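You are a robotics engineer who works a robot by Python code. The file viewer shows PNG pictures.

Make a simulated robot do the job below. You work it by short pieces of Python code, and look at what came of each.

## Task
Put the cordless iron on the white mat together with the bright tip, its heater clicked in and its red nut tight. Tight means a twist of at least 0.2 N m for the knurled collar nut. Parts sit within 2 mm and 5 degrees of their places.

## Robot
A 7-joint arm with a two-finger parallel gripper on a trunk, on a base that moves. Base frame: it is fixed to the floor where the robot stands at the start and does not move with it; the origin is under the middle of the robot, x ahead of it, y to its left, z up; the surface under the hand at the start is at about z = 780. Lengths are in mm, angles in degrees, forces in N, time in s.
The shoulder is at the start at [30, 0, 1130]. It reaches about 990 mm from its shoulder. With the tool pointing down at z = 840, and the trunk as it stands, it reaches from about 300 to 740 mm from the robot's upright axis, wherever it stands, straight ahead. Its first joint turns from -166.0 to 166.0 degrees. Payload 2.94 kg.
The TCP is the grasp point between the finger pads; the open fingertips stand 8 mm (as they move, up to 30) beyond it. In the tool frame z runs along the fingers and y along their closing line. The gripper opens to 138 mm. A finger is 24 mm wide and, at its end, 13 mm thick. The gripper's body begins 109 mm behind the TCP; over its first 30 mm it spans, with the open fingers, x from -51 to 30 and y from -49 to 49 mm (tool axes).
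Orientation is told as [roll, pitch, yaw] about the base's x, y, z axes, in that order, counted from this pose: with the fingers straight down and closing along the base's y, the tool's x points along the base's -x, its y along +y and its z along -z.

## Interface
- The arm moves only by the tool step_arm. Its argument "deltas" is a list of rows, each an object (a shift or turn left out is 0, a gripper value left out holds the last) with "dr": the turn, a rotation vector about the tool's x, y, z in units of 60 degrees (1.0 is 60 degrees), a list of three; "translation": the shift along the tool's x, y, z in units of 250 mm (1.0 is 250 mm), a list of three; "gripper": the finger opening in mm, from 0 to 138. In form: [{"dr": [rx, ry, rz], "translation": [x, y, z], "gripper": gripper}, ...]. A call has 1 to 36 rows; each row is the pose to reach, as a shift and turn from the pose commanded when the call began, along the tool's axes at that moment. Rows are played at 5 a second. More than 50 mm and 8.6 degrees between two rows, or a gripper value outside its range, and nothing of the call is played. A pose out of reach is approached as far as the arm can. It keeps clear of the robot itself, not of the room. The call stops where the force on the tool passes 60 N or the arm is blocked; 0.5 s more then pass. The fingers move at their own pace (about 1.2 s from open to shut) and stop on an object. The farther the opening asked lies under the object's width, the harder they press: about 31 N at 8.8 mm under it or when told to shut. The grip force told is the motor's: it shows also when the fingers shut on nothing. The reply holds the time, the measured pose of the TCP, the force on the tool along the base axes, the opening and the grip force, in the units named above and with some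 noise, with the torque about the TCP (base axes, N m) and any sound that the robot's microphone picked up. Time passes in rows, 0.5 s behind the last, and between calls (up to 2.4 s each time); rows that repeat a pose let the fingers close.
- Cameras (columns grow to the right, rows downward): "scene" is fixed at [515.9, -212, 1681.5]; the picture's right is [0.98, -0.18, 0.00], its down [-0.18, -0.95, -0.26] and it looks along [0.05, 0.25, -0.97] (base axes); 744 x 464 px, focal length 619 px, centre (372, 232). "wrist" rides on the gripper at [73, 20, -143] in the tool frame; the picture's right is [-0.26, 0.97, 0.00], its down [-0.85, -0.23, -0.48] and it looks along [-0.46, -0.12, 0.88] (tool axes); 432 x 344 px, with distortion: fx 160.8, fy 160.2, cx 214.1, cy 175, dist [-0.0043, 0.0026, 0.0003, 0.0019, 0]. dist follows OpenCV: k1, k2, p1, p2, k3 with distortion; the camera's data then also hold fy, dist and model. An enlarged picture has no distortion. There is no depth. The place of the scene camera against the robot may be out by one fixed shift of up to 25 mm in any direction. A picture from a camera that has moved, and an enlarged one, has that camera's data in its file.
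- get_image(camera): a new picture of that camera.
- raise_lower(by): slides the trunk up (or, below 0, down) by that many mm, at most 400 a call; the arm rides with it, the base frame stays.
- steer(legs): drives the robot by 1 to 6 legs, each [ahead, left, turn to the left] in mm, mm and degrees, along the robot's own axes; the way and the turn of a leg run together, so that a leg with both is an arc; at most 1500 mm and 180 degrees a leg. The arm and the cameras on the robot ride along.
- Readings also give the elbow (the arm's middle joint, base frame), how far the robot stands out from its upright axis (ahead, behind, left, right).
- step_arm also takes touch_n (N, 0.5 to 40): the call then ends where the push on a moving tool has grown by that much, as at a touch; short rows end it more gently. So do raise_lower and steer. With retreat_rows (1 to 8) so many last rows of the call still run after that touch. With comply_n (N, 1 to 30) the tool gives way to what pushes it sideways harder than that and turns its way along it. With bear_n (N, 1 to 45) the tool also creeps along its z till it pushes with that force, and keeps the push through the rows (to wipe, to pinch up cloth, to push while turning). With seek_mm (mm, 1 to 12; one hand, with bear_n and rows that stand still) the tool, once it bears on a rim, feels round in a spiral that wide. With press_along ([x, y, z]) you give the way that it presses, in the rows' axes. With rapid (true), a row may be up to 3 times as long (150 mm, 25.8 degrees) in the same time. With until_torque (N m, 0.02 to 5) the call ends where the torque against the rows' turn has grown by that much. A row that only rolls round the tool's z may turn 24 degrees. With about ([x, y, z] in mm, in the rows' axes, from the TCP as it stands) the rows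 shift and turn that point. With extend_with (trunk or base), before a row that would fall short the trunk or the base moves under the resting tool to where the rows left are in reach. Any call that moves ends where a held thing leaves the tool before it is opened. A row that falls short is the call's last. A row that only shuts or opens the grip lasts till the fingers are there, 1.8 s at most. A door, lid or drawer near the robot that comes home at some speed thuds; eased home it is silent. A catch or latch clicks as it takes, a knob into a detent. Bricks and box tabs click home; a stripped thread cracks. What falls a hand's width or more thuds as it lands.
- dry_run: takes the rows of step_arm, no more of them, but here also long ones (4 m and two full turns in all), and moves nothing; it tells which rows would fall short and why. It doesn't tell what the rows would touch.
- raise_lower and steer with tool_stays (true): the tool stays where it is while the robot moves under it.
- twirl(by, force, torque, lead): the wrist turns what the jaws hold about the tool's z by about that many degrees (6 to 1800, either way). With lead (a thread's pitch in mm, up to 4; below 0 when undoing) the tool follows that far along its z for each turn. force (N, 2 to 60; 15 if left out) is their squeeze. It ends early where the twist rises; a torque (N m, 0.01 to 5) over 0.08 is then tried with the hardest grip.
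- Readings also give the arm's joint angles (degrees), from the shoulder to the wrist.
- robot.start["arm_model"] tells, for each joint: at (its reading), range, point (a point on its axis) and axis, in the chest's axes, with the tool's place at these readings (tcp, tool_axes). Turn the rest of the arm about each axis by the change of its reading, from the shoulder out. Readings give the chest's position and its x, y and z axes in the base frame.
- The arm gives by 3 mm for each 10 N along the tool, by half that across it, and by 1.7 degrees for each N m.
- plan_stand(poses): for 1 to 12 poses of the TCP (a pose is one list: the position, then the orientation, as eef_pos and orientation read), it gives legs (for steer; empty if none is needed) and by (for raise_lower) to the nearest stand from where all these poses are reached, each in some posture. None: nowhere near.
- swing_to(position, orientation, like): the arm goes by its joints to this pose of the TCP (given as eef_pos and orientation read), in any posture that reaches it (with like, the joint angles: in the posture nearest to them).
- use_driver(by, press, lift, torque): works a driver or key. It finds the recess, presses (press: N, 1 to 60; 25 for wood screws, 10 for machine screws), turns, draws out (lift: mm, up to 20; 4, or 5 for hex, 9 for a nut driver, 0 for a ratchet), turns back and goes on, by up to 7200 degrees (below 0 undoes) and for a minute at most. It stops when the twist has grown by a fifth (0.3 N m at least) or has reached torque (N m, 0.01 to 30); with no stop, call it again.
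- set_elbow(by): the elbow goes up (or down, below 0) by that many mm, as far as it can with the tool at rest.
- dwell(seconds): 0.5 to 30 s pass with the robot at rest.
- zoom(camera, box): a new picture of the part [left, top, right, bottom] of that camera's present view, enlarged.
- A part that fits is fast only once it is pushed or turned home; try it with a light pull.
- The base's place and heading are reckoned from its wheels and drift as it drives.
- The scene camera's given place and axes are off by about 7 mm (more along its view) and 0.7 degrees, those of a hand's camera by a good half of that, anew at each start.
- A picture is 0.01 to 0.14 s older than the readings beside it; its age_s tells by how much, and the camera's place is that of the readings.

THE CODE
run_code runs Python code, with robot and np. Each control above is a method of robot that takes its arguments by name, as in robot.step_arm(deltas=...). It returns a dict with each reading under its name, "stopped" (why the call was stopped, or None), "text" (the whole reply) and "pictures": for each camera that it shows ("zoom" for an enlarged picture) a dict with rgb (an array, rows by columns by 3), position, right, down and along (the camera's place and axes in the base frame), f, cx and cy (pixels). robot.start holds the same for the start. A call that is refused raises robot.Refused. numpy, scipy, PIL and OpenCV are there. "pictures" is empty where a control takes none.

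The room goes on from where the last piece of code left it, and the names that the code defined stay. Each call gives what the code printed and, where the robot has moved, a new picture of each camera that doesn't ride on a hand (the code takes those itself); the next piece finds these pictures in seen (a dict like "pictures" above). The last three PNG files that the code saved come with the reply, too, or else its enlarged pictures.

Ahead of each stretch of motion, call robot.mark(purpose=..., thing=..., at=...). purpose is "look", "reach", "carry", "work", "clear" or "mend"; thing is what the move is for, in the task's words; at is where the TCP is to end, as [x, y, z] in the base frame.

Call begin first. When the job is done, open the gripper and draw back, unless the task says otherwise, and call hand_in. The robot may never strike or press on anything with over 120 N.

Request:
begin()

```text
The code runs in /workdir/runs/start0.
t: 0.0
eef_pos: [415.1, 119.3, 1136.4]
orientation: [-0.1, 0.0, 0.0]
ft_force: [-0.7, 1.1, -0.1]
ft_torque: [0.0, 0.03, -0.02]
gripper_width: 138.3
finger_force: 0.1
joint angles: [-23.8, 4.3, -6.8, 104.1, 0.5, 71.6, 16.9]
elbow: [88.6, 21.0, 1484.5]
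trunk travel left (down, up): [-350.0, 104.0]
robot x, y, heading: [2.8, -1.2, 0.2]
stands out: [466.0, 283.0, 283.0, 283.0]
chest position: [-0.4, 0.8, 1128.9]
chest axes: [[1.0, 0.0, 0.0], [0.0, 1.0, 0.0], [0.0, 0.0, 1.0]]
at 0 s; pictures: scene
```

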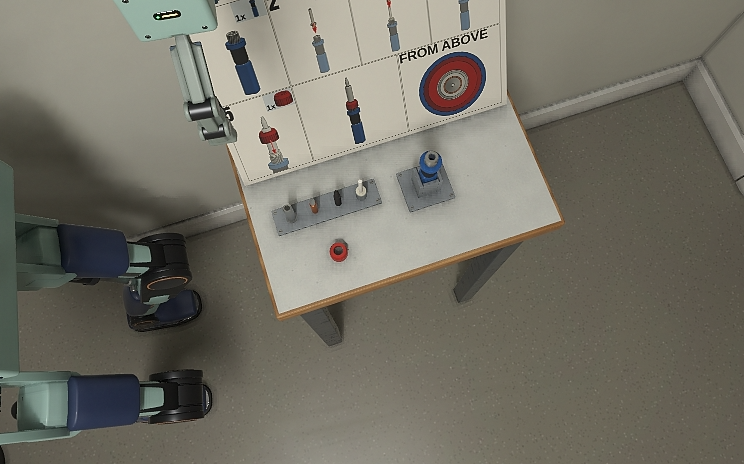

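```python
from PIL import Image
import numpy as np
print(robot.start.keys())
print({k:v for k,v in robot.start.items() if k not in('pictures','text')})
def save(p,name,s=1):
    im=Image.fromarray(p['rgb'])
    if s!=1: im=im.resize((int(im.width*s),int(im.height*s)),Image.LANCZOS)
    im.save(name)
z=robot.zoom(camera='scene',box=[190,0,520,200]); p=z['pictures']['zoom']; print(p['rgb'].shape,{k:v for k,v in p.items() if k!='rgb'}); save(p,'a.png')
z=robot.zoom(camera='scene',box=[260,130,480,280]); p=z['pictures']['zoom']; save(p,'b.png')
w=robot.get_image(camera='wrist'); p=w['pictures']['wrist']; print({k:v for k,v in p.items() if k!='rgb'}); save(p,'c.png',2)
```

```text
dict_keys(['stopped', 'text', 't', 'eef_pos', 'orientation', 'ft_force', 'ft_torque', 'gripper_width', 'finger_force', 'joint angles', 'elbow', 'trunk travel left (down, up)', 'robot x, y, heading', 'stands out', 'chest position', 'chest axes', 'pictures', 'arm_model'])
{'stopped': None, 't': 0.0, 'eef_pos': [415.1, 119.3, 1136.4], 'orientation': [-0.1, 0.0, 0.0], 'ft_force': [-0.7, 1.1, -0.1], 'ft_torque': [0.0, 0.03, -0.02], 'gripper_width': 138.3, 'finger_force': 0.1, 'joint angles': [-23.8, 4.3, -6.8, 104.1, 0.5, 71.6, 16.9], 'elbow': [88.6, 21.0, 1484.5], 'trunk travel left (down, up)': [-350.0, 104.0], 'robot x, y, heading': [2.8, -1.2, 0.2], 'stands out': [466.0, 283.0, 283.0, 283.0], 'chest position': [-0.4, 0.8, 1128.9], 'chest axes': [[1.0, 0.0, 0.0], [0.0, 1.0, 0.0], [0.0, 0.0, 1.0]], 'arm_model': {'at': [-23.82, 4.28, -6.79, 104.14, 0.51, 71.57, 16.87], 'range': [[-164.0, 164.0], [-84.0, 118.0], [-147.0, 147.0], [2.0, 147.0], [-164.0, 164.0], [-115.0, 115.0], [-172.0, 172.0]], 'point': [[30.0, 0.0, -140.0], [30.0, 0.0, 0.0], [37.4, 3.3, 107.7], [87.2, 20.8, 356.5], [199.1, 55.1, 353.6],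 [415.2, 120.7, 278.5], [415.3, 120.7, 208.5]], 'axis': [[0.0, 0.0, -1.0], [-0.4039, 0.9148, 0.0], [0.0683, 0.0302, 0.9972], [-0.2932, 0.956, -0.0088], [0.908, 0.2756, -0.3155], [-0.2906, 0.9569, -0.0004], [0.0006, -0.0002, -1.0]], 'slides': [False, False, False, False, False, False, False], 'tcp': [415.4, 120.7, 6.5], 'tool_axes': [[-1.0, -0.0003, -0.0006], [-0.0003, 1.0, -0.0002], [0.0006, -0.0002, -1.0]]}}
(464, 744, 3) {'position': array([ 515.9, -212. , 1681.5]), 'right': array([ 0.9831, -0.1831,  0.    ]), 'down': array([-0.177 , -0.9499, -0.2576]), 'along': array([ 0.0472,  0.2532, -0.9663]), 'f': 1396.4, 'cx': 410.3, 'cy': 523.1, 'age_s': 0.033}
{'position': array([ 343.5,  141.1, 1278.7]), 'right': array([2.617e-01, 9.652e-01, 7.000e-04]), 'down': array([ 0.8481, -0.2304,  0.477 ]), 'along': array([ 0.4606, -0.1242, -0.8789]), 'f': 160.8, 'cx': 214.1, 'cy': 175.0, 'fy': 160.2, 'dist': array([-0.0043,  0.0026,  0.0003,  0.0019,  0.    ]), 'model': 'radial', 'age_s': 0.047}
at 0 s; pictures: a.png, b.png, c.png
```

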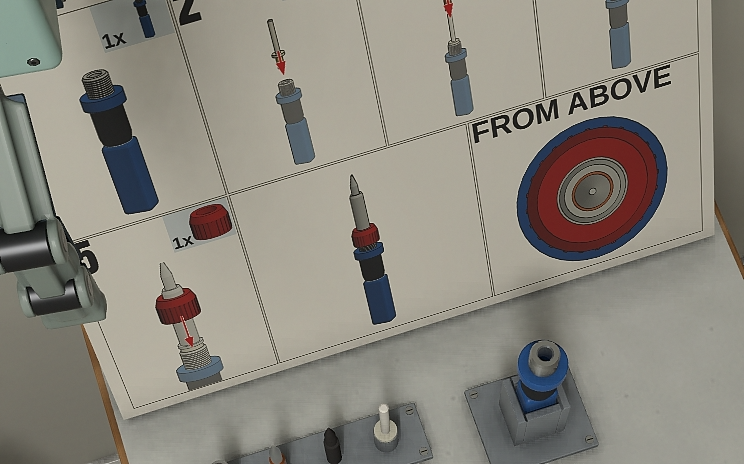

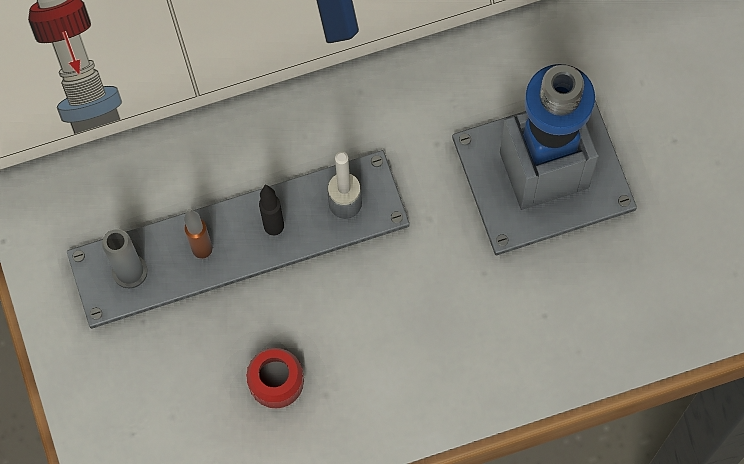

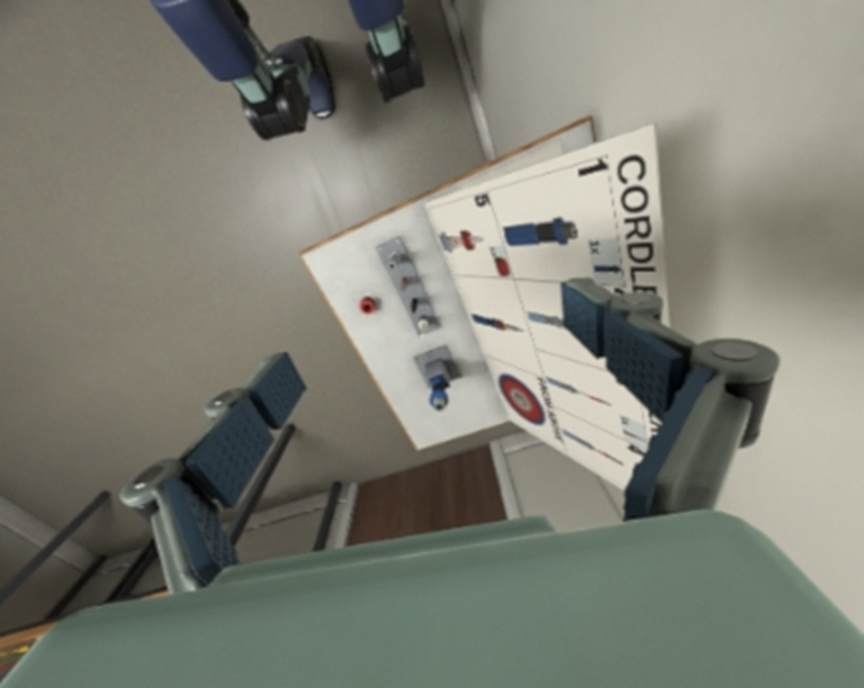

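```python
z=robot.zoom(camera='wrist',box=[220,50,350,260]); p=z['pictures']['zoom']; print(p['rgb'].shape,{k:v for k,v in p.items() if k!='rgb'}); Image.fromarray(np.rot90(p['rgb'],1)).resize((p['rgb'].shape[0]*2,p['rgb'].shape[1]*2),Image.LANCZOS).save('a.png')
z=robot.zoom(camera='scene',box=[270,165,394,242]); p=z['pictures']['zoom']; save(p,'b.png',1.5)
z=robot.zoom(camera='scene',box=[365,138,489,215]); p=z['pictures']['zoom']; save(p,'c.png',1.5)
```

```text
(343, 432, 3) {'position': array([ 343.5,  141.1, 1278.7]), 'right': array([2.617e-01, 9.652e-01, 7.000e-04]), 'down': array([ 0.8481, -0.2304,  0.477 ]), 'along': array([ 0.4606, -0.1242, -0.8789]), 'f': 261.4, 'cx': 101.1, 'cy': 204.3, 'age_s': 0.047}
at 0 s; pictures: a.png, b.png, c.png
```

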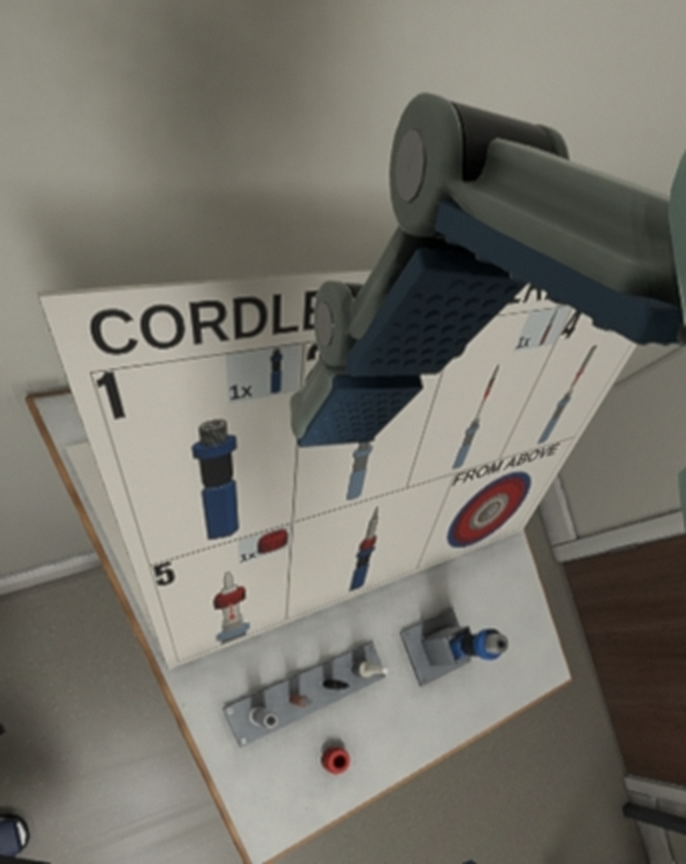

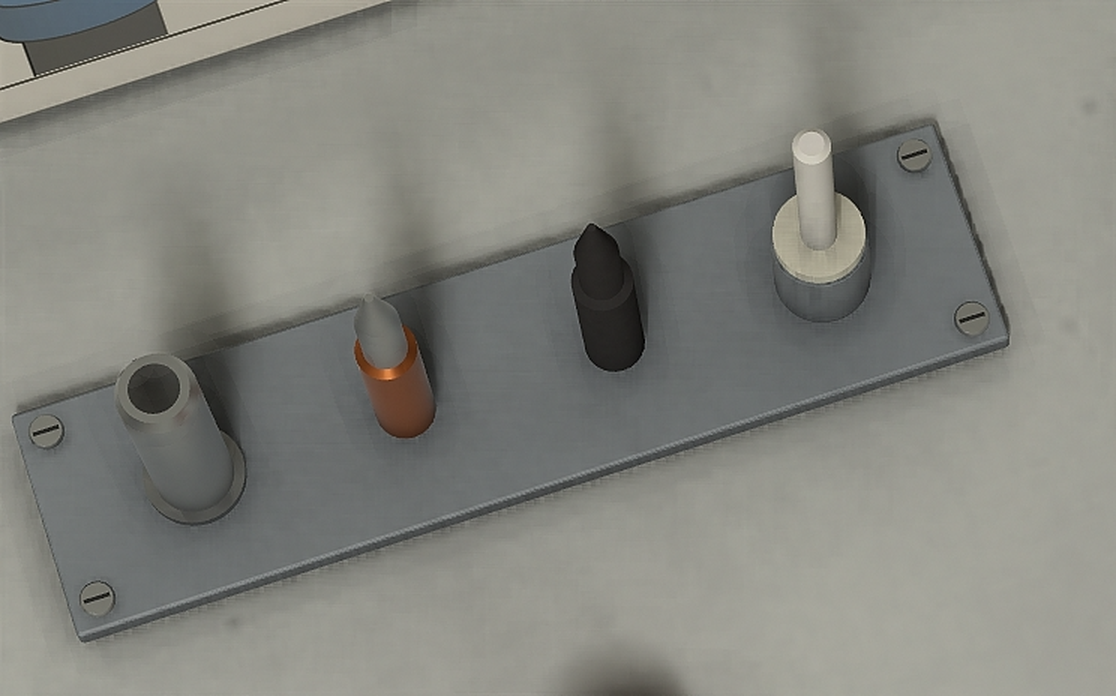

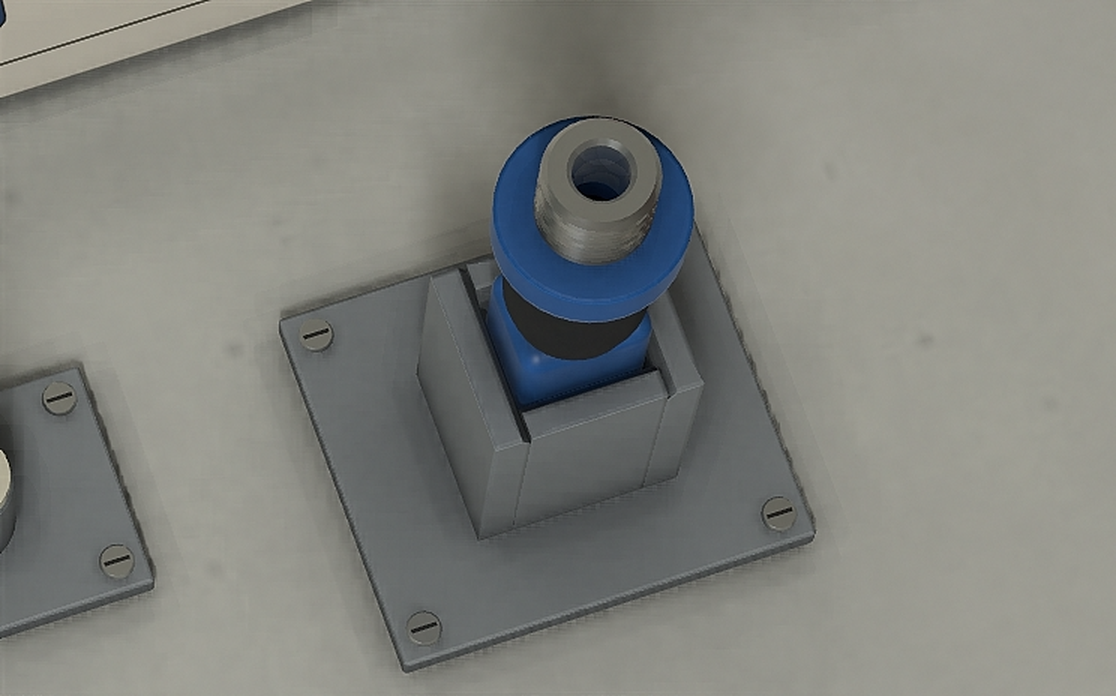

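```python
z=robot.zoom(camera='scene',box=[270,0,420,90]); p=z['pictures']['zoom']; save(p,'a.png',1.5)
z=robot.zoom(camera='scene',box=[380,0,530,125]); p=z['pictures']['zoom']; save(p,'b.png',1.5)
z=robot.zoom(camera='scene',box=[230,65,400,185]); p=z['pictures']['zoom']; save(p,'c.png',1.5)
```

```text
at 0 s; pictures: a.png, b.png, c.png
```

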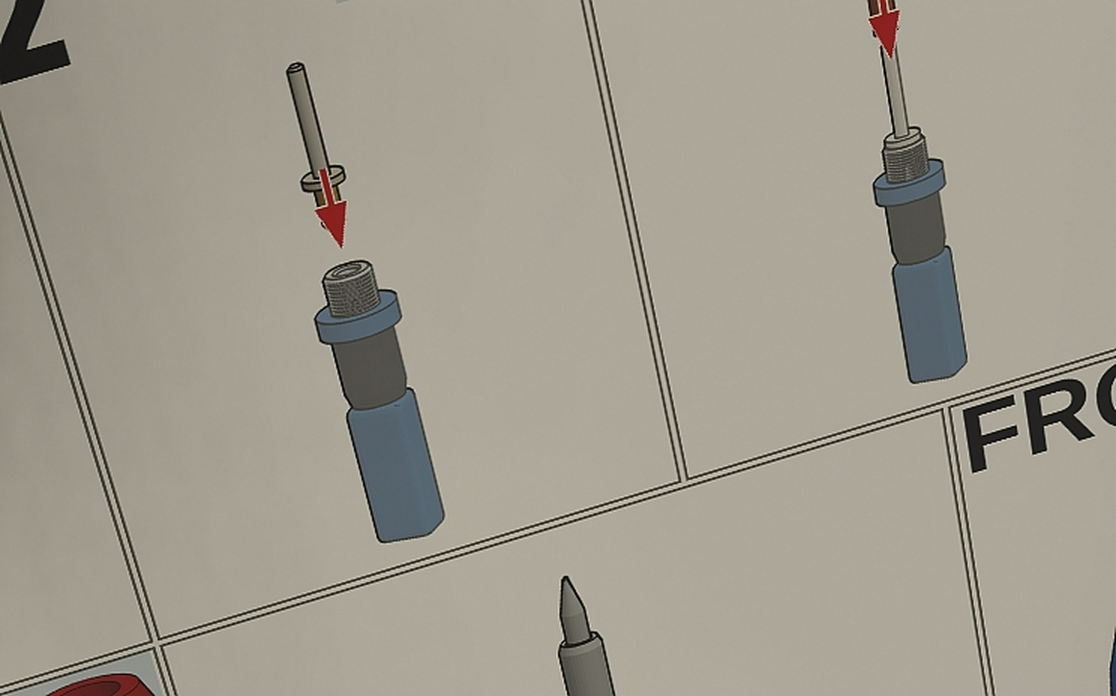

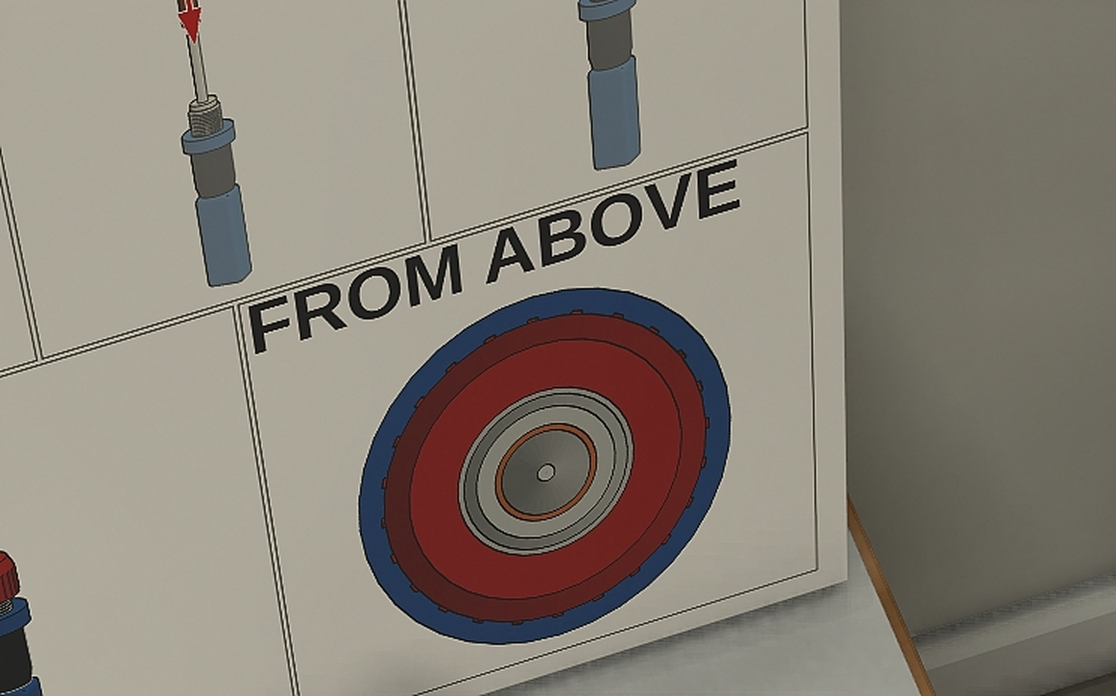

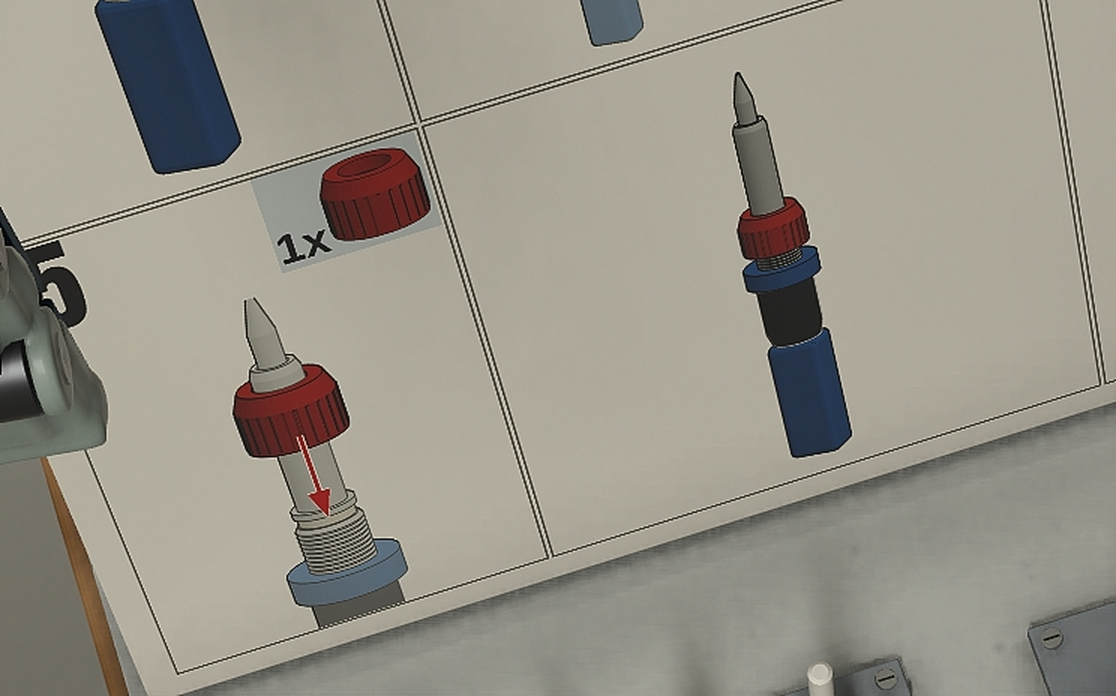

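```python
import cv2, pickle
from scipy.spatial.transform import Rotation as Rot
from scipy.optimize import least_squares
def ray(c,u,v):
    d=np.array(c['along'])+np.array(c['right'])*(u-c['cx'])/c['f']+np.array(c['down'])*(v-c['cy'])/c.get('fy',c['f'])
    return d/np.linalg.norm(d)
def atz(c,u,v,z):
    d=ray(c,u,v); o=np.array(c['position']); return o+d*(z-o[2])/d[2]
def proj(c,P):
    P=np.atleast_2d(P)-np.array(c['position'])
    M=np.linalg.inv(np.array([c['right'],c['down'],c['along']]).T)
    q=P@M.T
    return np.stack([c['cx']+c['f']*q[:,0]/q[:,2],c['cy']+c.get('fy',c['f'])*q[:,1]/q[:,2]],1)
def tri(obs):
    A=np.zeros((3,3));b=np.zeros(3)
    for c,u,v in obs:
        d=ray(c,u,v);M=np.eye(3)-np.outer(d,d);A+=M;b+=M@np.array(c['position'])
    P=np.linalg.solve(A,b)
    return P,[np.linalg.norm(np.cross(P-np.array(c['position']),ray(c,u,v))) for c,u,v in obs]
Z={}
def zm(name,cam,cx,cy,k=6):
    W,H=(744,464) if cam=='scene' else (432,344)
    w,h=W/k/2,H/k/2
    z=robot.zoom(camera=cam,box=[cx-w,cy-h,cx+w,cy+h]); p=z['pictures']['zoom']; Z[name]=p; return p
def grid(p,name,s=2,crop=None,step=20):
    im=p['rgb'] if isinstance(p,dict) else p
    x0,y0,x1,y1=crop or (0,0,im.shape[1],im.shape[0])
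    im=cv2.resize(np.ascontiguousarray(im[y0:y1,x0:x1]),None,fx=s,fy=s,interpolation=cv2.INTER_CUBIC)
    for x in range((x0//step+1)*step,x1,step):
        X=int((x-x0+.5)*s); cv2.line(im,(X,0),(X,6),(255,255,0),1); cv2.putText(im,str(x),(X-10,18),0,.35,(255,255,0),1)
    for y in range((y0//step+1)*step,y1,step):
        Y=int((y-y0+.5)*s); cv2.line(im,(0,Y),(6,Y),(255,255,0),1); cv2.putText(im,str(y),(8,Y+4),0,.35,(255,255,0),1)
    Image.fromarray(im).save(name)
S0=robot.start['pictures']['scene']; 
zm('s_rack','scene',330,205); zm('s_handle','scene',427,180); zm('s_nut','scene',338,250)
zm('w0_rack','wrist',200,143); zm('w0_handle','wrist',218,188)
save(Z['w0_rack'],'a.png',2.5); save(Z['w0_handle'],'b.png',2.5); save(Z['s_nut'],'c.png',1.5)
for k in Z: print(k,Z[k]['rgb'].shape,Z[k]['f'],Z[k]['cx'],Z[k]['cy'])
for n,(u,v) in dict(nut=(339,252),sleeve=(292,216),tip=(315,209),dark=(338,201),heater=(361,194),handle=(426,187),c1=(278,316),c2=(562,221),b1=(246,186),b2=(507,104)).items():
    print(n,atz(S0,u,v,780).round(1))
```

```text
s_rack (464, 744, 3) 3713.0 623.8 393.9
s_handle (464, 744, 3) 3713.0 42.3 543.7
s_nut (464, 744, 3) 3713.0 575.8 124.1
w0_rack (343, 432, 3) 954.9 300.3 362.4
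w0_handle (343, 432, 3) 956.3 193.0 93.9
nut [505.8   2.9 780. ]
sleeve [445.3  71.1 780. ]
tip [481.3  75.7 780. ]
dark [517.9  81.9 780. ]
heater [554.4  86.5 780. ]
handle [654.6  79.4 780. ]
c1 [402.5 -75.  780. ]
c2 [845.8 -11.5 780. ]
b1 [383.  131.6 780. ]
b2 [810.2 192.4 780. ]
at 0 s; pictures: a.png, b.png, c.png
```

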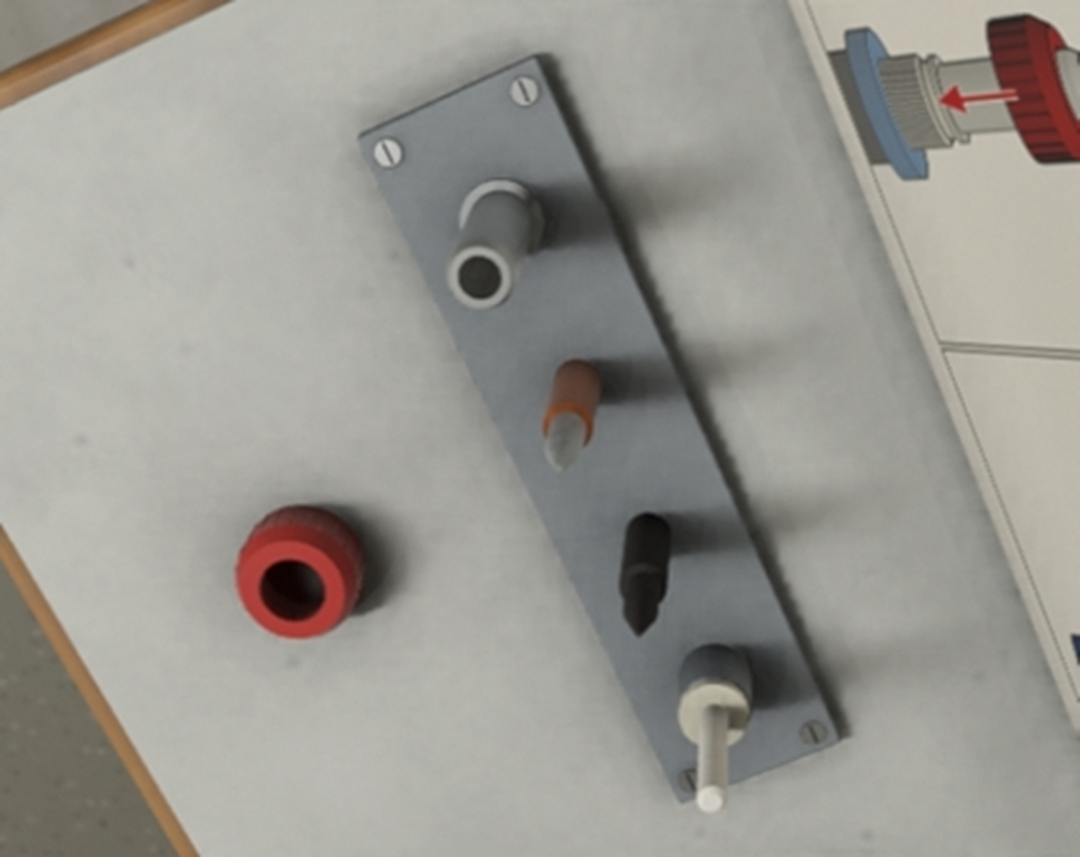

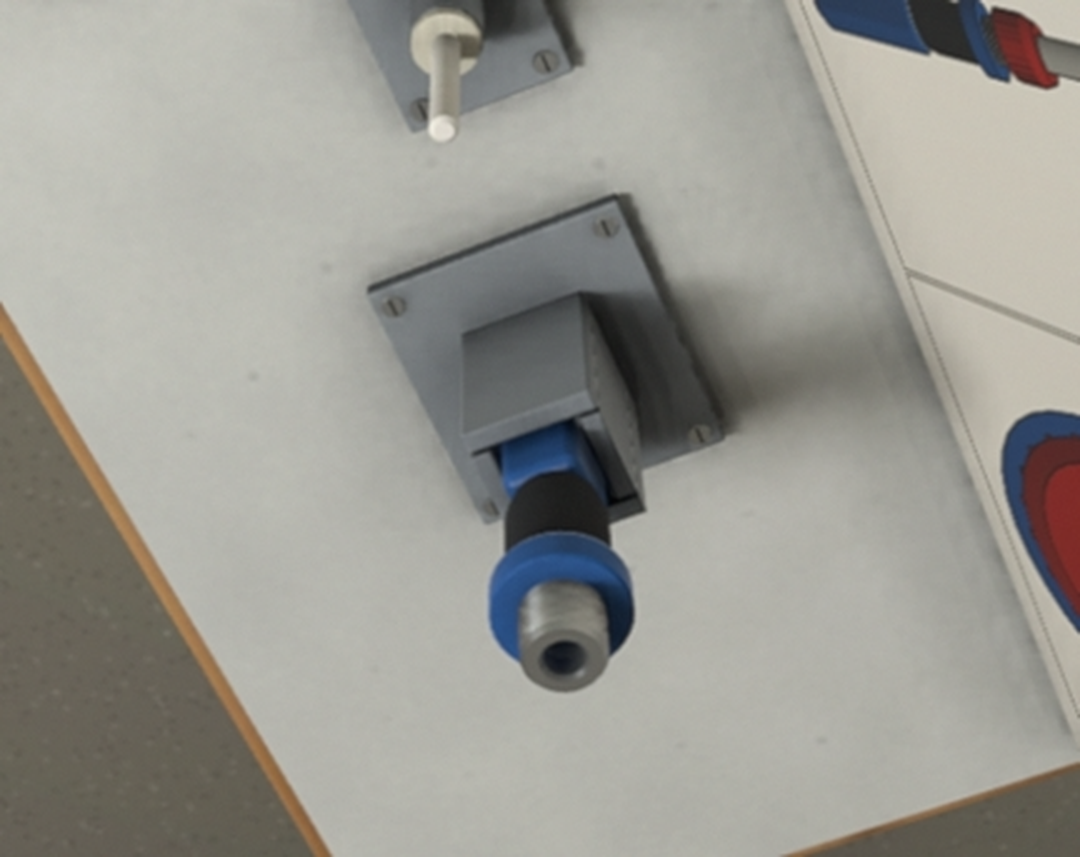

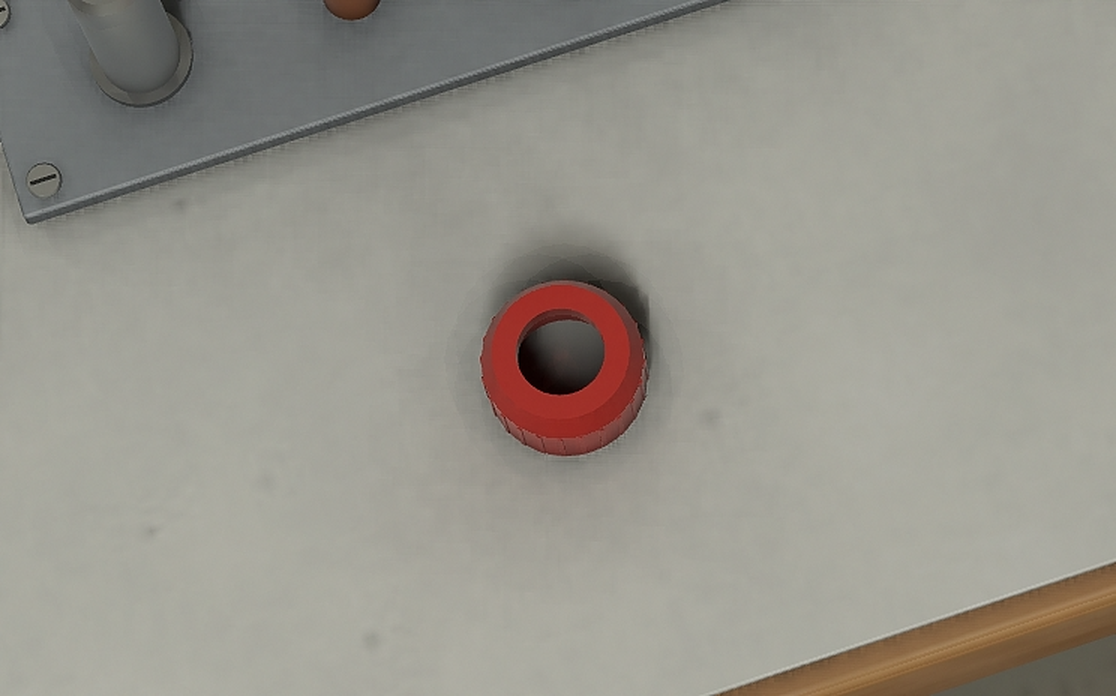

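```python
grid(Z['s_rack'],'a.png',2); grid(Z['s_handle'],'b.png',2); grid(Z['s_nut'],'c.png',4,crop=(270,150,480,330))
```

```text
at 0 s; pictures: a.png, b.png, c.png
```

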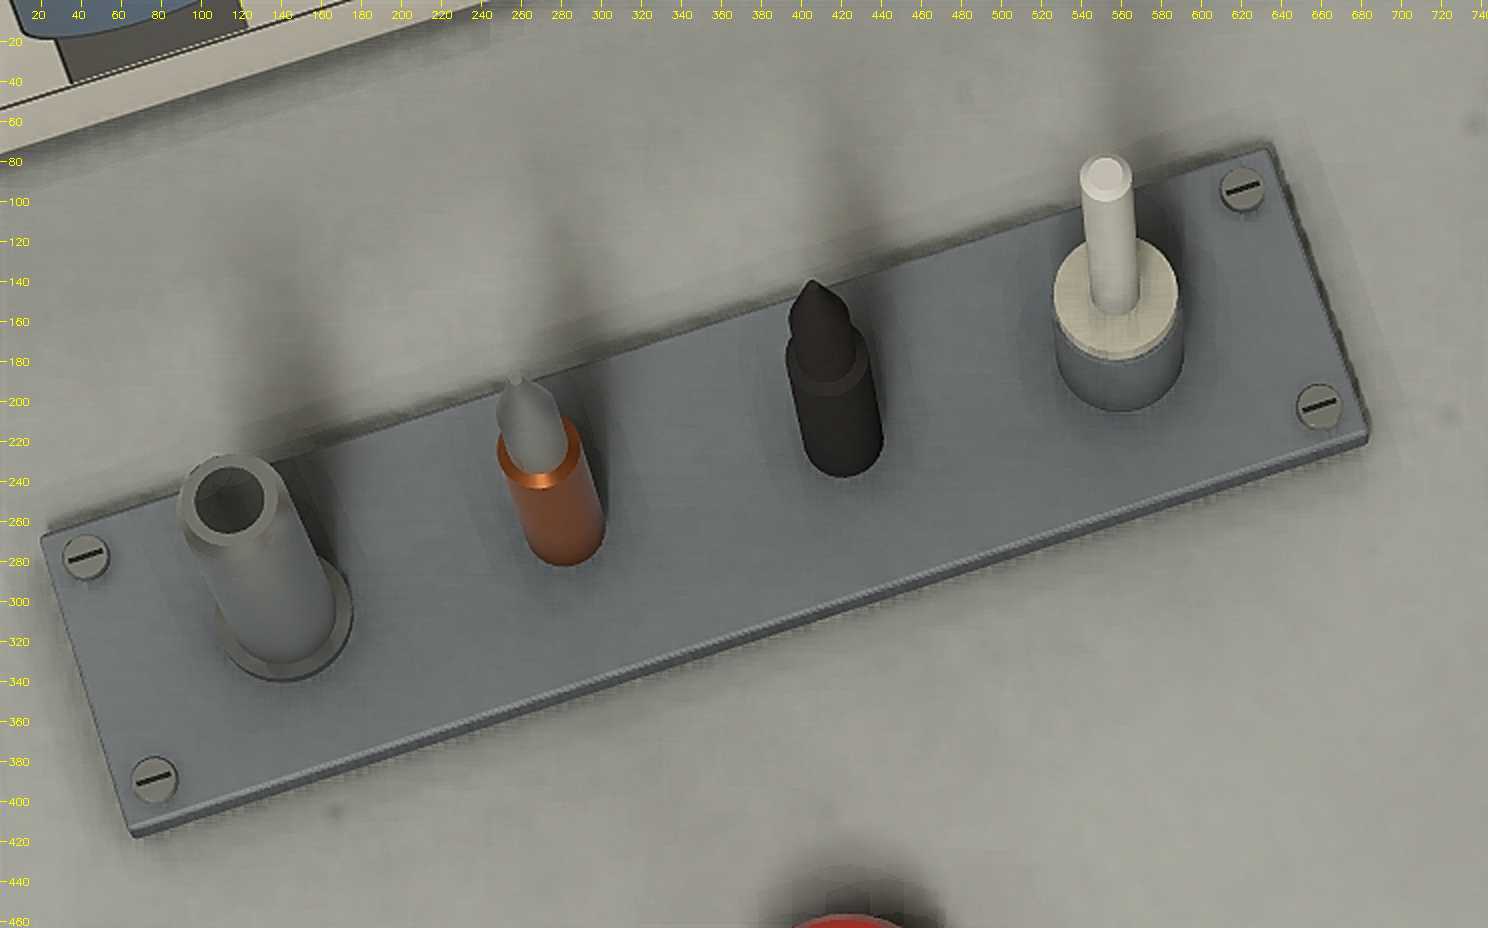

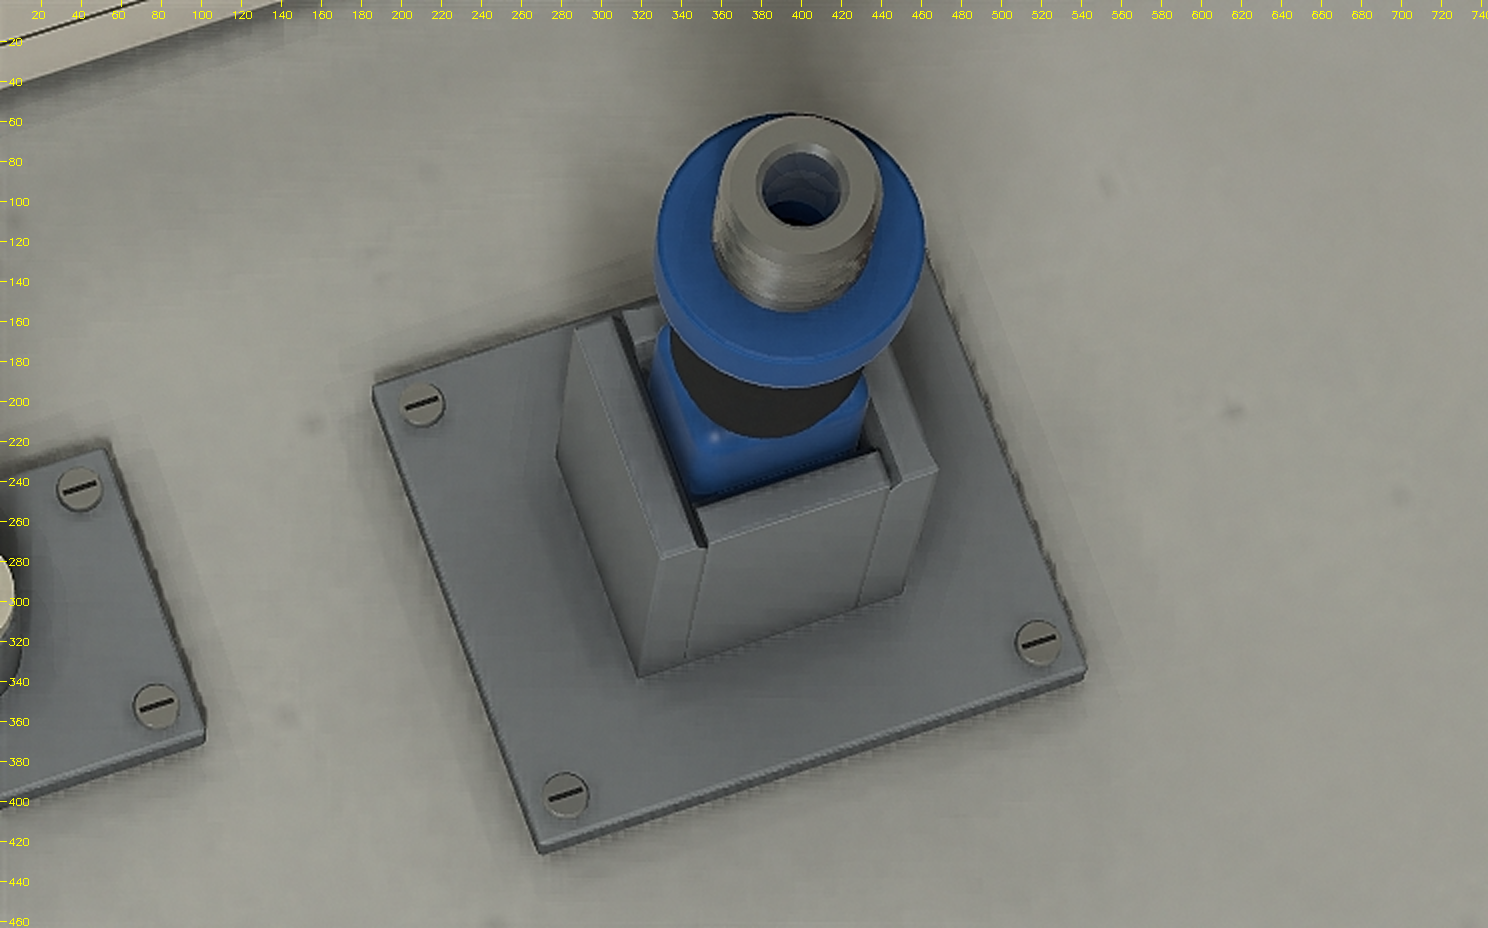

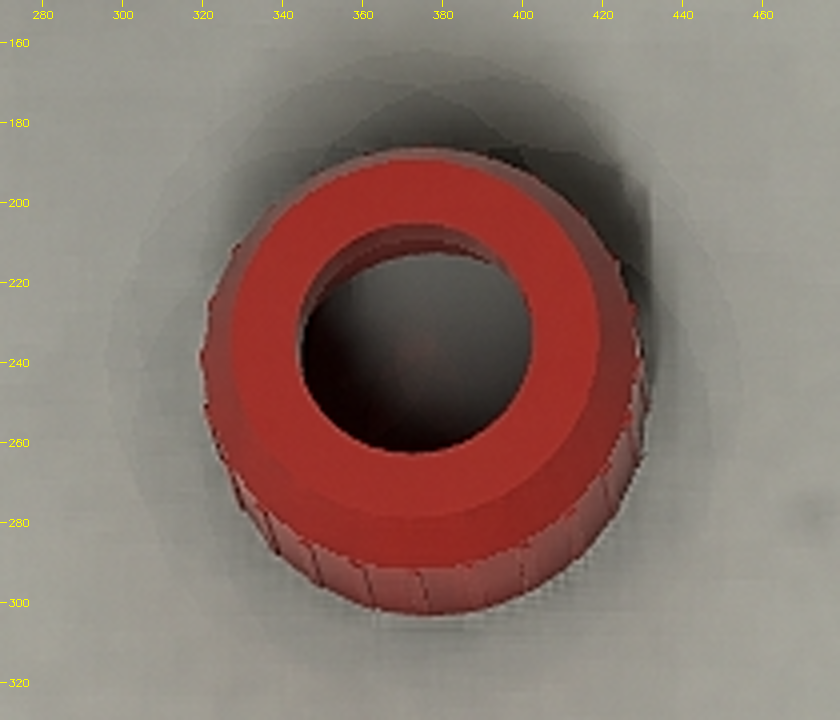

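```python
OBS=[]  # (image name, point name, u, v)
def add(img,s,d,off=(0,0)):
    for k,(x,y) in d.items(): OBS.append((img,k,x/s+off[0],y/s+off[1]))
add('s_rack',2,dict(rBL=(85.5,556),rFL=(154,779),rBR=(1243,188),rFR=(1319.5,405.5),sleeve=(229,500),tip=(516,379),dark=(813,285),heater=(1106,173.5),hfl=(1116,295)))
add('s_handle',2,dict(rBR=(79.5,488),rFR=(156.5,705),hBL=(421.5,403.5),hFL=(566,794.5),hFR=(1039,641.5),handle=(802,185)))
add('s_nut',4,dict(nut=(415,338)),(270,150))
add('w0_rack',2.5,dict(rFL=(388,153),rBL=(524,91),rBR=(812,733),sleeve=(479,277),tip=(562,467),dark=(640,631),heater=(710,799),hfl=(714,713),nut=(292,590)))
add('w0_handle',2.5,dict(hFL=(392,306),hBL=(606,227),hBR=(699,435),hFR=(488,509),handle=(564,658),heater=(443,129),rBR=(544,62)))
names=sorted({o[1] for o in OBS})
for n in names:
    ob=[(Z[i],u,v) for i,k,u,v in OBS if k==n]
    if len({i[0] for i,k,u,v in OBS if k==n})>1:
        P,e=tri(ob); print(n,P.round(1),np.round(e,1))
def Rof(o): return Rot.from_euler('xyz',o,degrees=True).as_matrix()@np.diag([-1,1,-1])
POSE={'w0_rack':(np.array(robot.start['eef_pos']),Rof(robot.start['orientation']))}; POSE['w0_handle']=POSE['w0_rack']
def corr(name,x):
    c=dict(Z[name])
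    if name[0]=='s':
        dp=x[0:3]; R=Rot.from_rotvec(np.radians(x[3:6])).as_matrix()
    else:
        Rt=POSE[name][1]; dp=Rt@x[6:9]; R=Rot.from_rotvec(Rt@np.radians(x[9:12])).as_matrix()
    c['position']=np.array(c['position'])+dp
    for k in('right','down','along'): c[k]=R@np.array(c[k])
    return c
def BA(extra=None,verbose=True):
    names=sorted({o[1] for o in OBS}); idx={n:i for i,n in enumerate(names)}
    P0=[]
    for n in names:
        ob=[(Z[i],u,v) for i,k,u,v in OBS if k==n]
        P0.append(tri(ob)[0] if len({i[:2] for i,k,u,v in OBS if k==n})>1 else atz(*ob[0],785))
    x0=np.concatenate([np.zeros(12),np.ravel(P0),[785]])
    def res(x):
        P=x[12:-1].reshape(-1,3); r=[]
        C={i:corr(i,x) for i in {o[0] for o in OBS}}
        for i,k,u,v in OBS: r+=list((proj(C[i],P[idx[k]])[0]-[u,v])/0.6)
        r+=list(x[0:3]/14)+list(x[3:6]/.5)+list(x[6:9]/2.5)+list(x[9:12]/.3)
        for n in names:
            if n[0] in 'rh' and n[1] in 'BF': r.append((P[idx[n],2]-x[-1])/.1)
        if extra: r+=extra(x,{n:P[idx[n]] for n in names})
        return np.array(r)
    s=least_squares(res,x0); x=s.x; P={n:x[12:-1].reshape(-1,3)[idx[n]] for n in names}
    cov=np.linalg.inv(s.jac.T@s.jac); sd=np.sqrt(np.diag(cov))
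    if verbose:
        print('cam',x[:12].round(2),'sd',sd[:12].round(2),'zs',x[-1].round(1),'rms',np.sqrt(np.mean(s.fun[:2*len(OBS)]**2)).round(2))
        for n in names: print(n,P[n].round(1),sd[12+3*idx[n]:15+3*idx[n]].round(1))
    return x,P,s
X,P,s_=BA()
```

```text
dark [513.5  76.6 837.7] [5. 5.]
hBL [615.8 102.5 778.3] [5.1 5.1]
hFL [623.2  47.3 779. ] [5.3 5.3]
hFR [686.1  55.  780.9] [5.9 5.9]
handle [650.5  80.1 891.3] [5.4 5.4]
heater [548.8  80.3 843.6] [7.1 3.7 3.3]
hfl [550.5  81.2 799.7] [5.2 5.2]
nut [ 5.013e+02 -4.000e-01  7.933e+02] [4.8 4.8]
rBL [417.1  77.9 782.8] [4.5 4.5]
rBR [570.   99.1 779.2] [5.4 5.3 5.4 5.3]
rFL [421.4  47.6 782.7] [4.5 4.5]
sleeve [440.1  66.  830.5] [4.6 4.6]
tip [476.8  71.6 838.8] [4.7 4.7]
cam [-4.57 -7.09 -4.61  0.08  0.25 -0.2  -0.15  0.23 -0.15 -0.2   0.21 -0.1 ] sd [ 6.25  9.61 10.62  0.33  0.31  0.27  2.47  2.48  2.48  0.26  0.21  0.26] zs 772.7 rms 0.54
dark [510.1  74.9 830.6] [ 5.1  3.5 12.3]
hBL [612.2 100.7 772.7] [ 7.5  3.6 14. ]
hBR [676.  109.9 772.7] [ 9.1  3.7 14. ]
hFL [619.8  45.4 772.7] [ 7.7  4.1 14. ]
hFR [683.4  53.8 772.7] [ 9.2  4.1 14. ]
handle [647.3  78.1 886.4] [ 8.2  3.6 10.9]
heater [546.9  79.7 837.7] [ 5.9  3.5 12.1]
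hfl [547.2  79.7 792.6] [ 5.9  3.6 13.4]
nut [497.6  -2.7 785.4] [ 4.9  4.7 13.6]
rBL [412.9  76.6 772.7] [ 3.5  3.6 14. ]
rBR [566.6  97.6 772.7] [ 6.4  3.6 14. ]
rFL [417.1  45.9 772.7] [ 3.5  3.9 14. ]
rFR [570.8  66.9 772.7] [ 6.5  3.8 14. ]
sleeve [436.3  64.3 821.9] [ 3.7  3.6 12.6]
tip [473.2  69.8 831.1] [ 4.3  3.6 12.3]
at 0 s; pictures: none, as the robot has not moved
```

```python
zm('s_b1','scene',453,80,4); zm('s_b2','scene',262,75,3); zm('w0_b1','wrist',262,195,4); zm('w0_b2','wrist',280,110,3)
for k in('w0_b1','w0_b2'): POSE[k]=POSE['w0_rack']
a=np.hstack([Z['s_b1']['rgb'],Z['s_b2']['rgb']]); Image.fromarray(a).save('a.png')
a=np.hstack([Z['w0_b1']['rgb'],Z['w0_b2']['rgb']]); Image.fromarray(a).resize((1728,686),Image.LANCZOS).save('b.png')
```

```text
Traceback (most recent call last):
  File "code7", line 2, in <module>
    zm('s_b1','scene',453,80,4); zm('s_b2','scene',262,75,3); zm('w0_b1','wrist',262,195,4); zm('w0_b2','wrist',280,110,3)
                                 ~~^^^^^^^^^^^^^^^^^^^^^^^^^
  File "code4", line 25, in zm
    z=robot.zoom(camera=cam,box=[cx-w,cy-h,cx+w,cy+h]); p=z['pictures']['zoom']; Z[name]=p; return p
Refused: -2.3333333333333286 is not a number from 0 to 464
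at 0 s; pictures: 016_zoom.png
```

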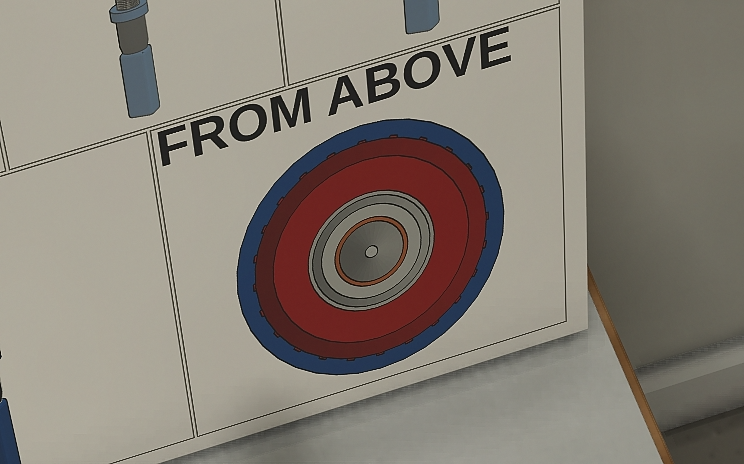

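```python
def zm(name,cam,cx,cy,k=6):
    W,H=(744,464) if cam=='scene' else (432,344)
    w,h=W/k/2,H/k/2
    cx=float(np.clip(cx,w+.01,W-w-.01)); cy=float(np.clip(cy,h+.01,H-h-.01))
    z=robot.zoom(camera=cam,box=[cx-w,cy-h,cx+w,cy+h]); p=z['pictures']['zoom']; Z[name]=p; return p
zm('s_b2','scene',262,75,3); zm('w0_b1','wrist',262,195,4); zm('w0_b2','wrist',280,110,3)
for k in('w0_b1','w0_b2'): POSE[k]=POSE['w0_rack']
a=np.hstack([Z['s_b1']['rgb'],Z['s_b2']['rgb']]); Image.fromarray(a).save('a.png')
a=np.hstack([Z['w0_b1']['rgb'],Z['w0_b2']['rgb']]); Image.fromarray(a).resize((1728,686),Image.LANCZOS).save('b.png')
```

```text
at 0 s; pictures: a.png, b.png
```

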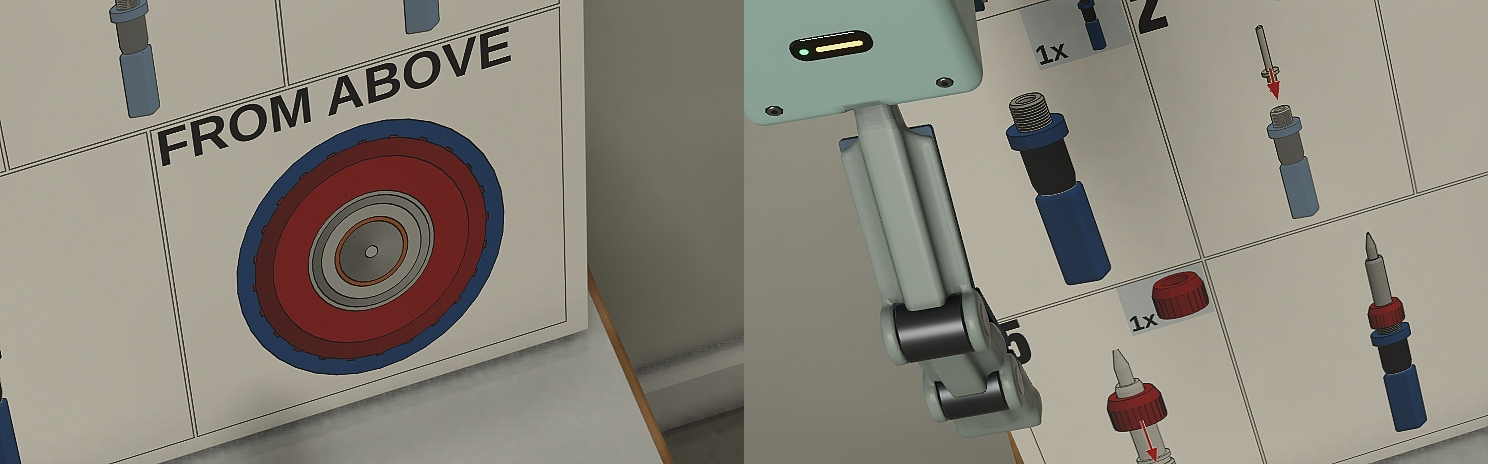

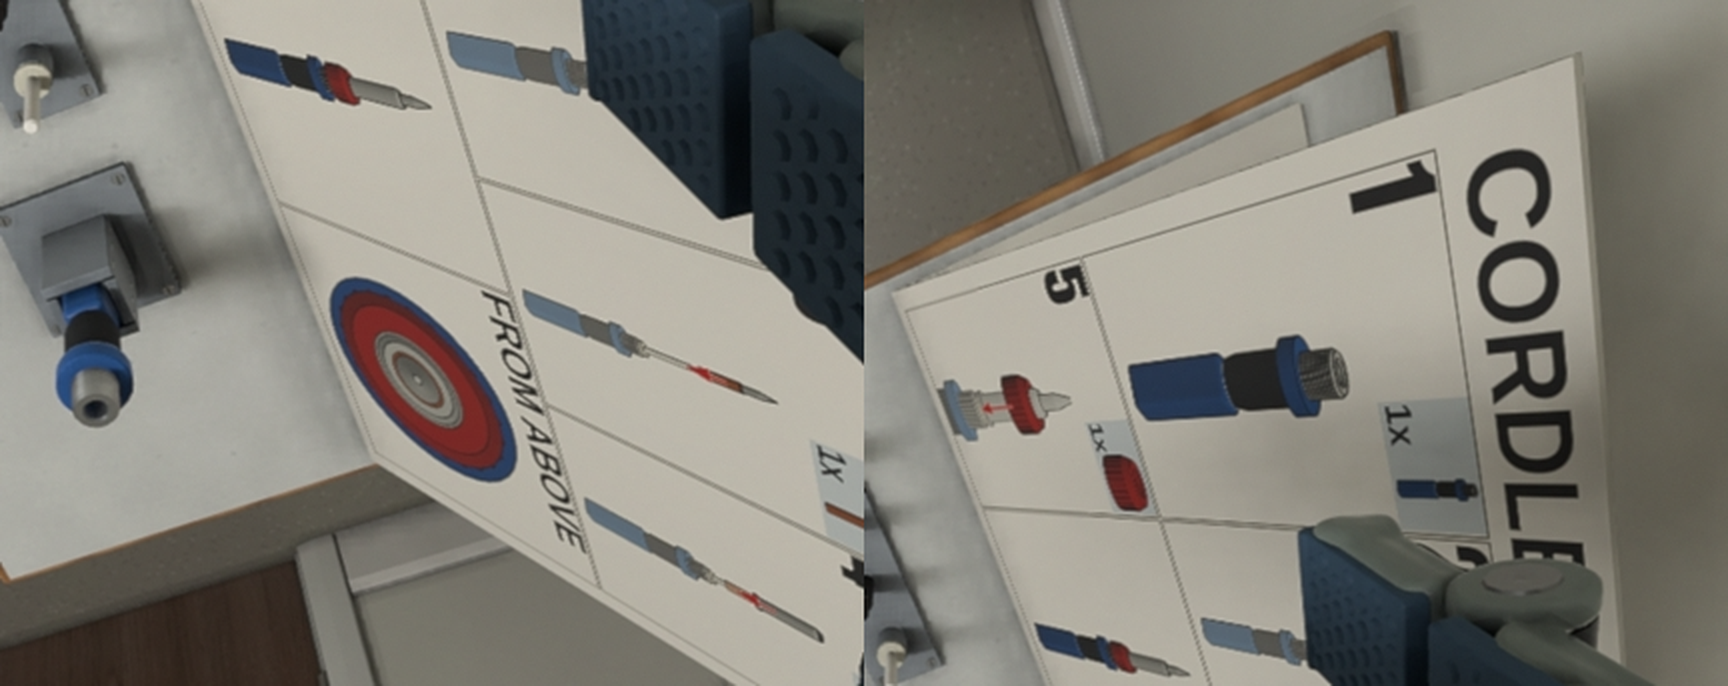

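```python
add('s_b1',1,dict(bC=(371.5,251.5),bJ=(286,86),bK=(195,437)))
add('w0_b1',2,dict(bC=(418,379),bJ=(548,408),bK=(279,204),bT=(432,106)))
add('s_b2',1,dict(bX=(1203-744,259),bT=(1368-744,233),bH=(1026-744,99)))
add('w0_b2',2,dict(bX=(1160-864,518),bH=(1340-864,372)))
X,P,s_=BA(lambda x,P:[(x[-1]-785)/5])
B=np.array([P[k] for k in P if k[0]=='b']); c0=B.mean(0); nb=np.linalg.svd(B-c0)[2][2]; nb*=-np.sign(nb[1]); print(nb,(B-c0)@nb)
c=corr('w0_b2',X); d=ray(c,(1575-864)/2,57/2); o=c['position']; print('top left',o+d*((c0-o)@nb)/(d@nb))
for k in('heater','tip','sleeve','handle'): print(k,(P[k]-c0)@nb)
d=P['rBR']-P['rBL']; print(np.degrees(np.arctan2(d[1],d[0])))
print(robot.plan_stand(poses=[[547,80,850,0,0,8],[650,80,1020,0,0,8],[650,80,900,0,0,8],[436,64,840,0,0,8],[498,-3,815,0,0,8]])['text'])
```

```text
cam [ -9.77  -3.42 -10.93   0.22   0.1   -0.19  -0.31   0.11  -0.64  -0.09
   0.19  -0.1 ] sd [5.29 5.94 5.73 0.31 0.31 0.27 2.47 2.47 2.38 0.26 0.16 0.26] zs 783.8 rms 0.62
bC [706.7 206.7 837.1] [4.8 3.7 4.4]
bH [414.7 252.6 987.3] [2.8 3.1 3.4]
bJ [675.1 240.  905.9] [4.4 3.5 3.8]
bK [634.1 166.5 789.3] [4.2 3.6 4.8]
bT [549.4 217.3 892.9] [3.5 3.3 3.9]
bX [472.4 212.2 903.9] [3.1 3.2 3.9]
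dark [507.   75.3 840.5] [3.3 3.3 4.2]
hBL [607.4 100.8 783.8] [4.  3.6 4.7]
hBR [669.6 109.5 783.8] [4.6 3.7 4.7]
hFL [614.8  46.5 783.8] [4.1 3.6 4.7]
hFR [677.3  54.8 783.9] [4.6 3.7 4.7]
handle [641.6  78.6 894.9] [4.1 3.4 3.8]
heater [543.1  80.  847.3] [3.5 3.3 4.2]
hfl [543.5  80.  803.3] [3.5 3.4 4.6]
nut [494.9  -0.8 796.1] [3.3 3.6 4.6]
rBL [411.8  77.  783.8] [3.  3.4 4.7]
rBR [562.6  97.7 783.8] [3.7 3.5 4.7]
rFL [415.9  46.8 783.8] [3.  3.5 4.7]
rFR [566.8  67.6 783.8] [3.7 3.5 4.7]
sleeve [434.6  64.9 831.8] [3.  3.3 4.3]
tip [470.8  70.3 840.8] [3.1 3.3 4.2]
[ 0.11766328 -0.85795239  0.50007305] [-1.11721168  0.20042532  0.96922086  0.87796738 -0.83911906 -0.09128282]
top left [ 351.53083762  278.61506547 1046.36349833]
heater 93.40576420424092
tip 89.98941618238027
sleeve 85.8757352774323
handle 130.01502409446573
7.81940886881005
legs: [[75.0, 0.0, 0.0]]
by: 0.0
at 0 s; pictures: scene
```

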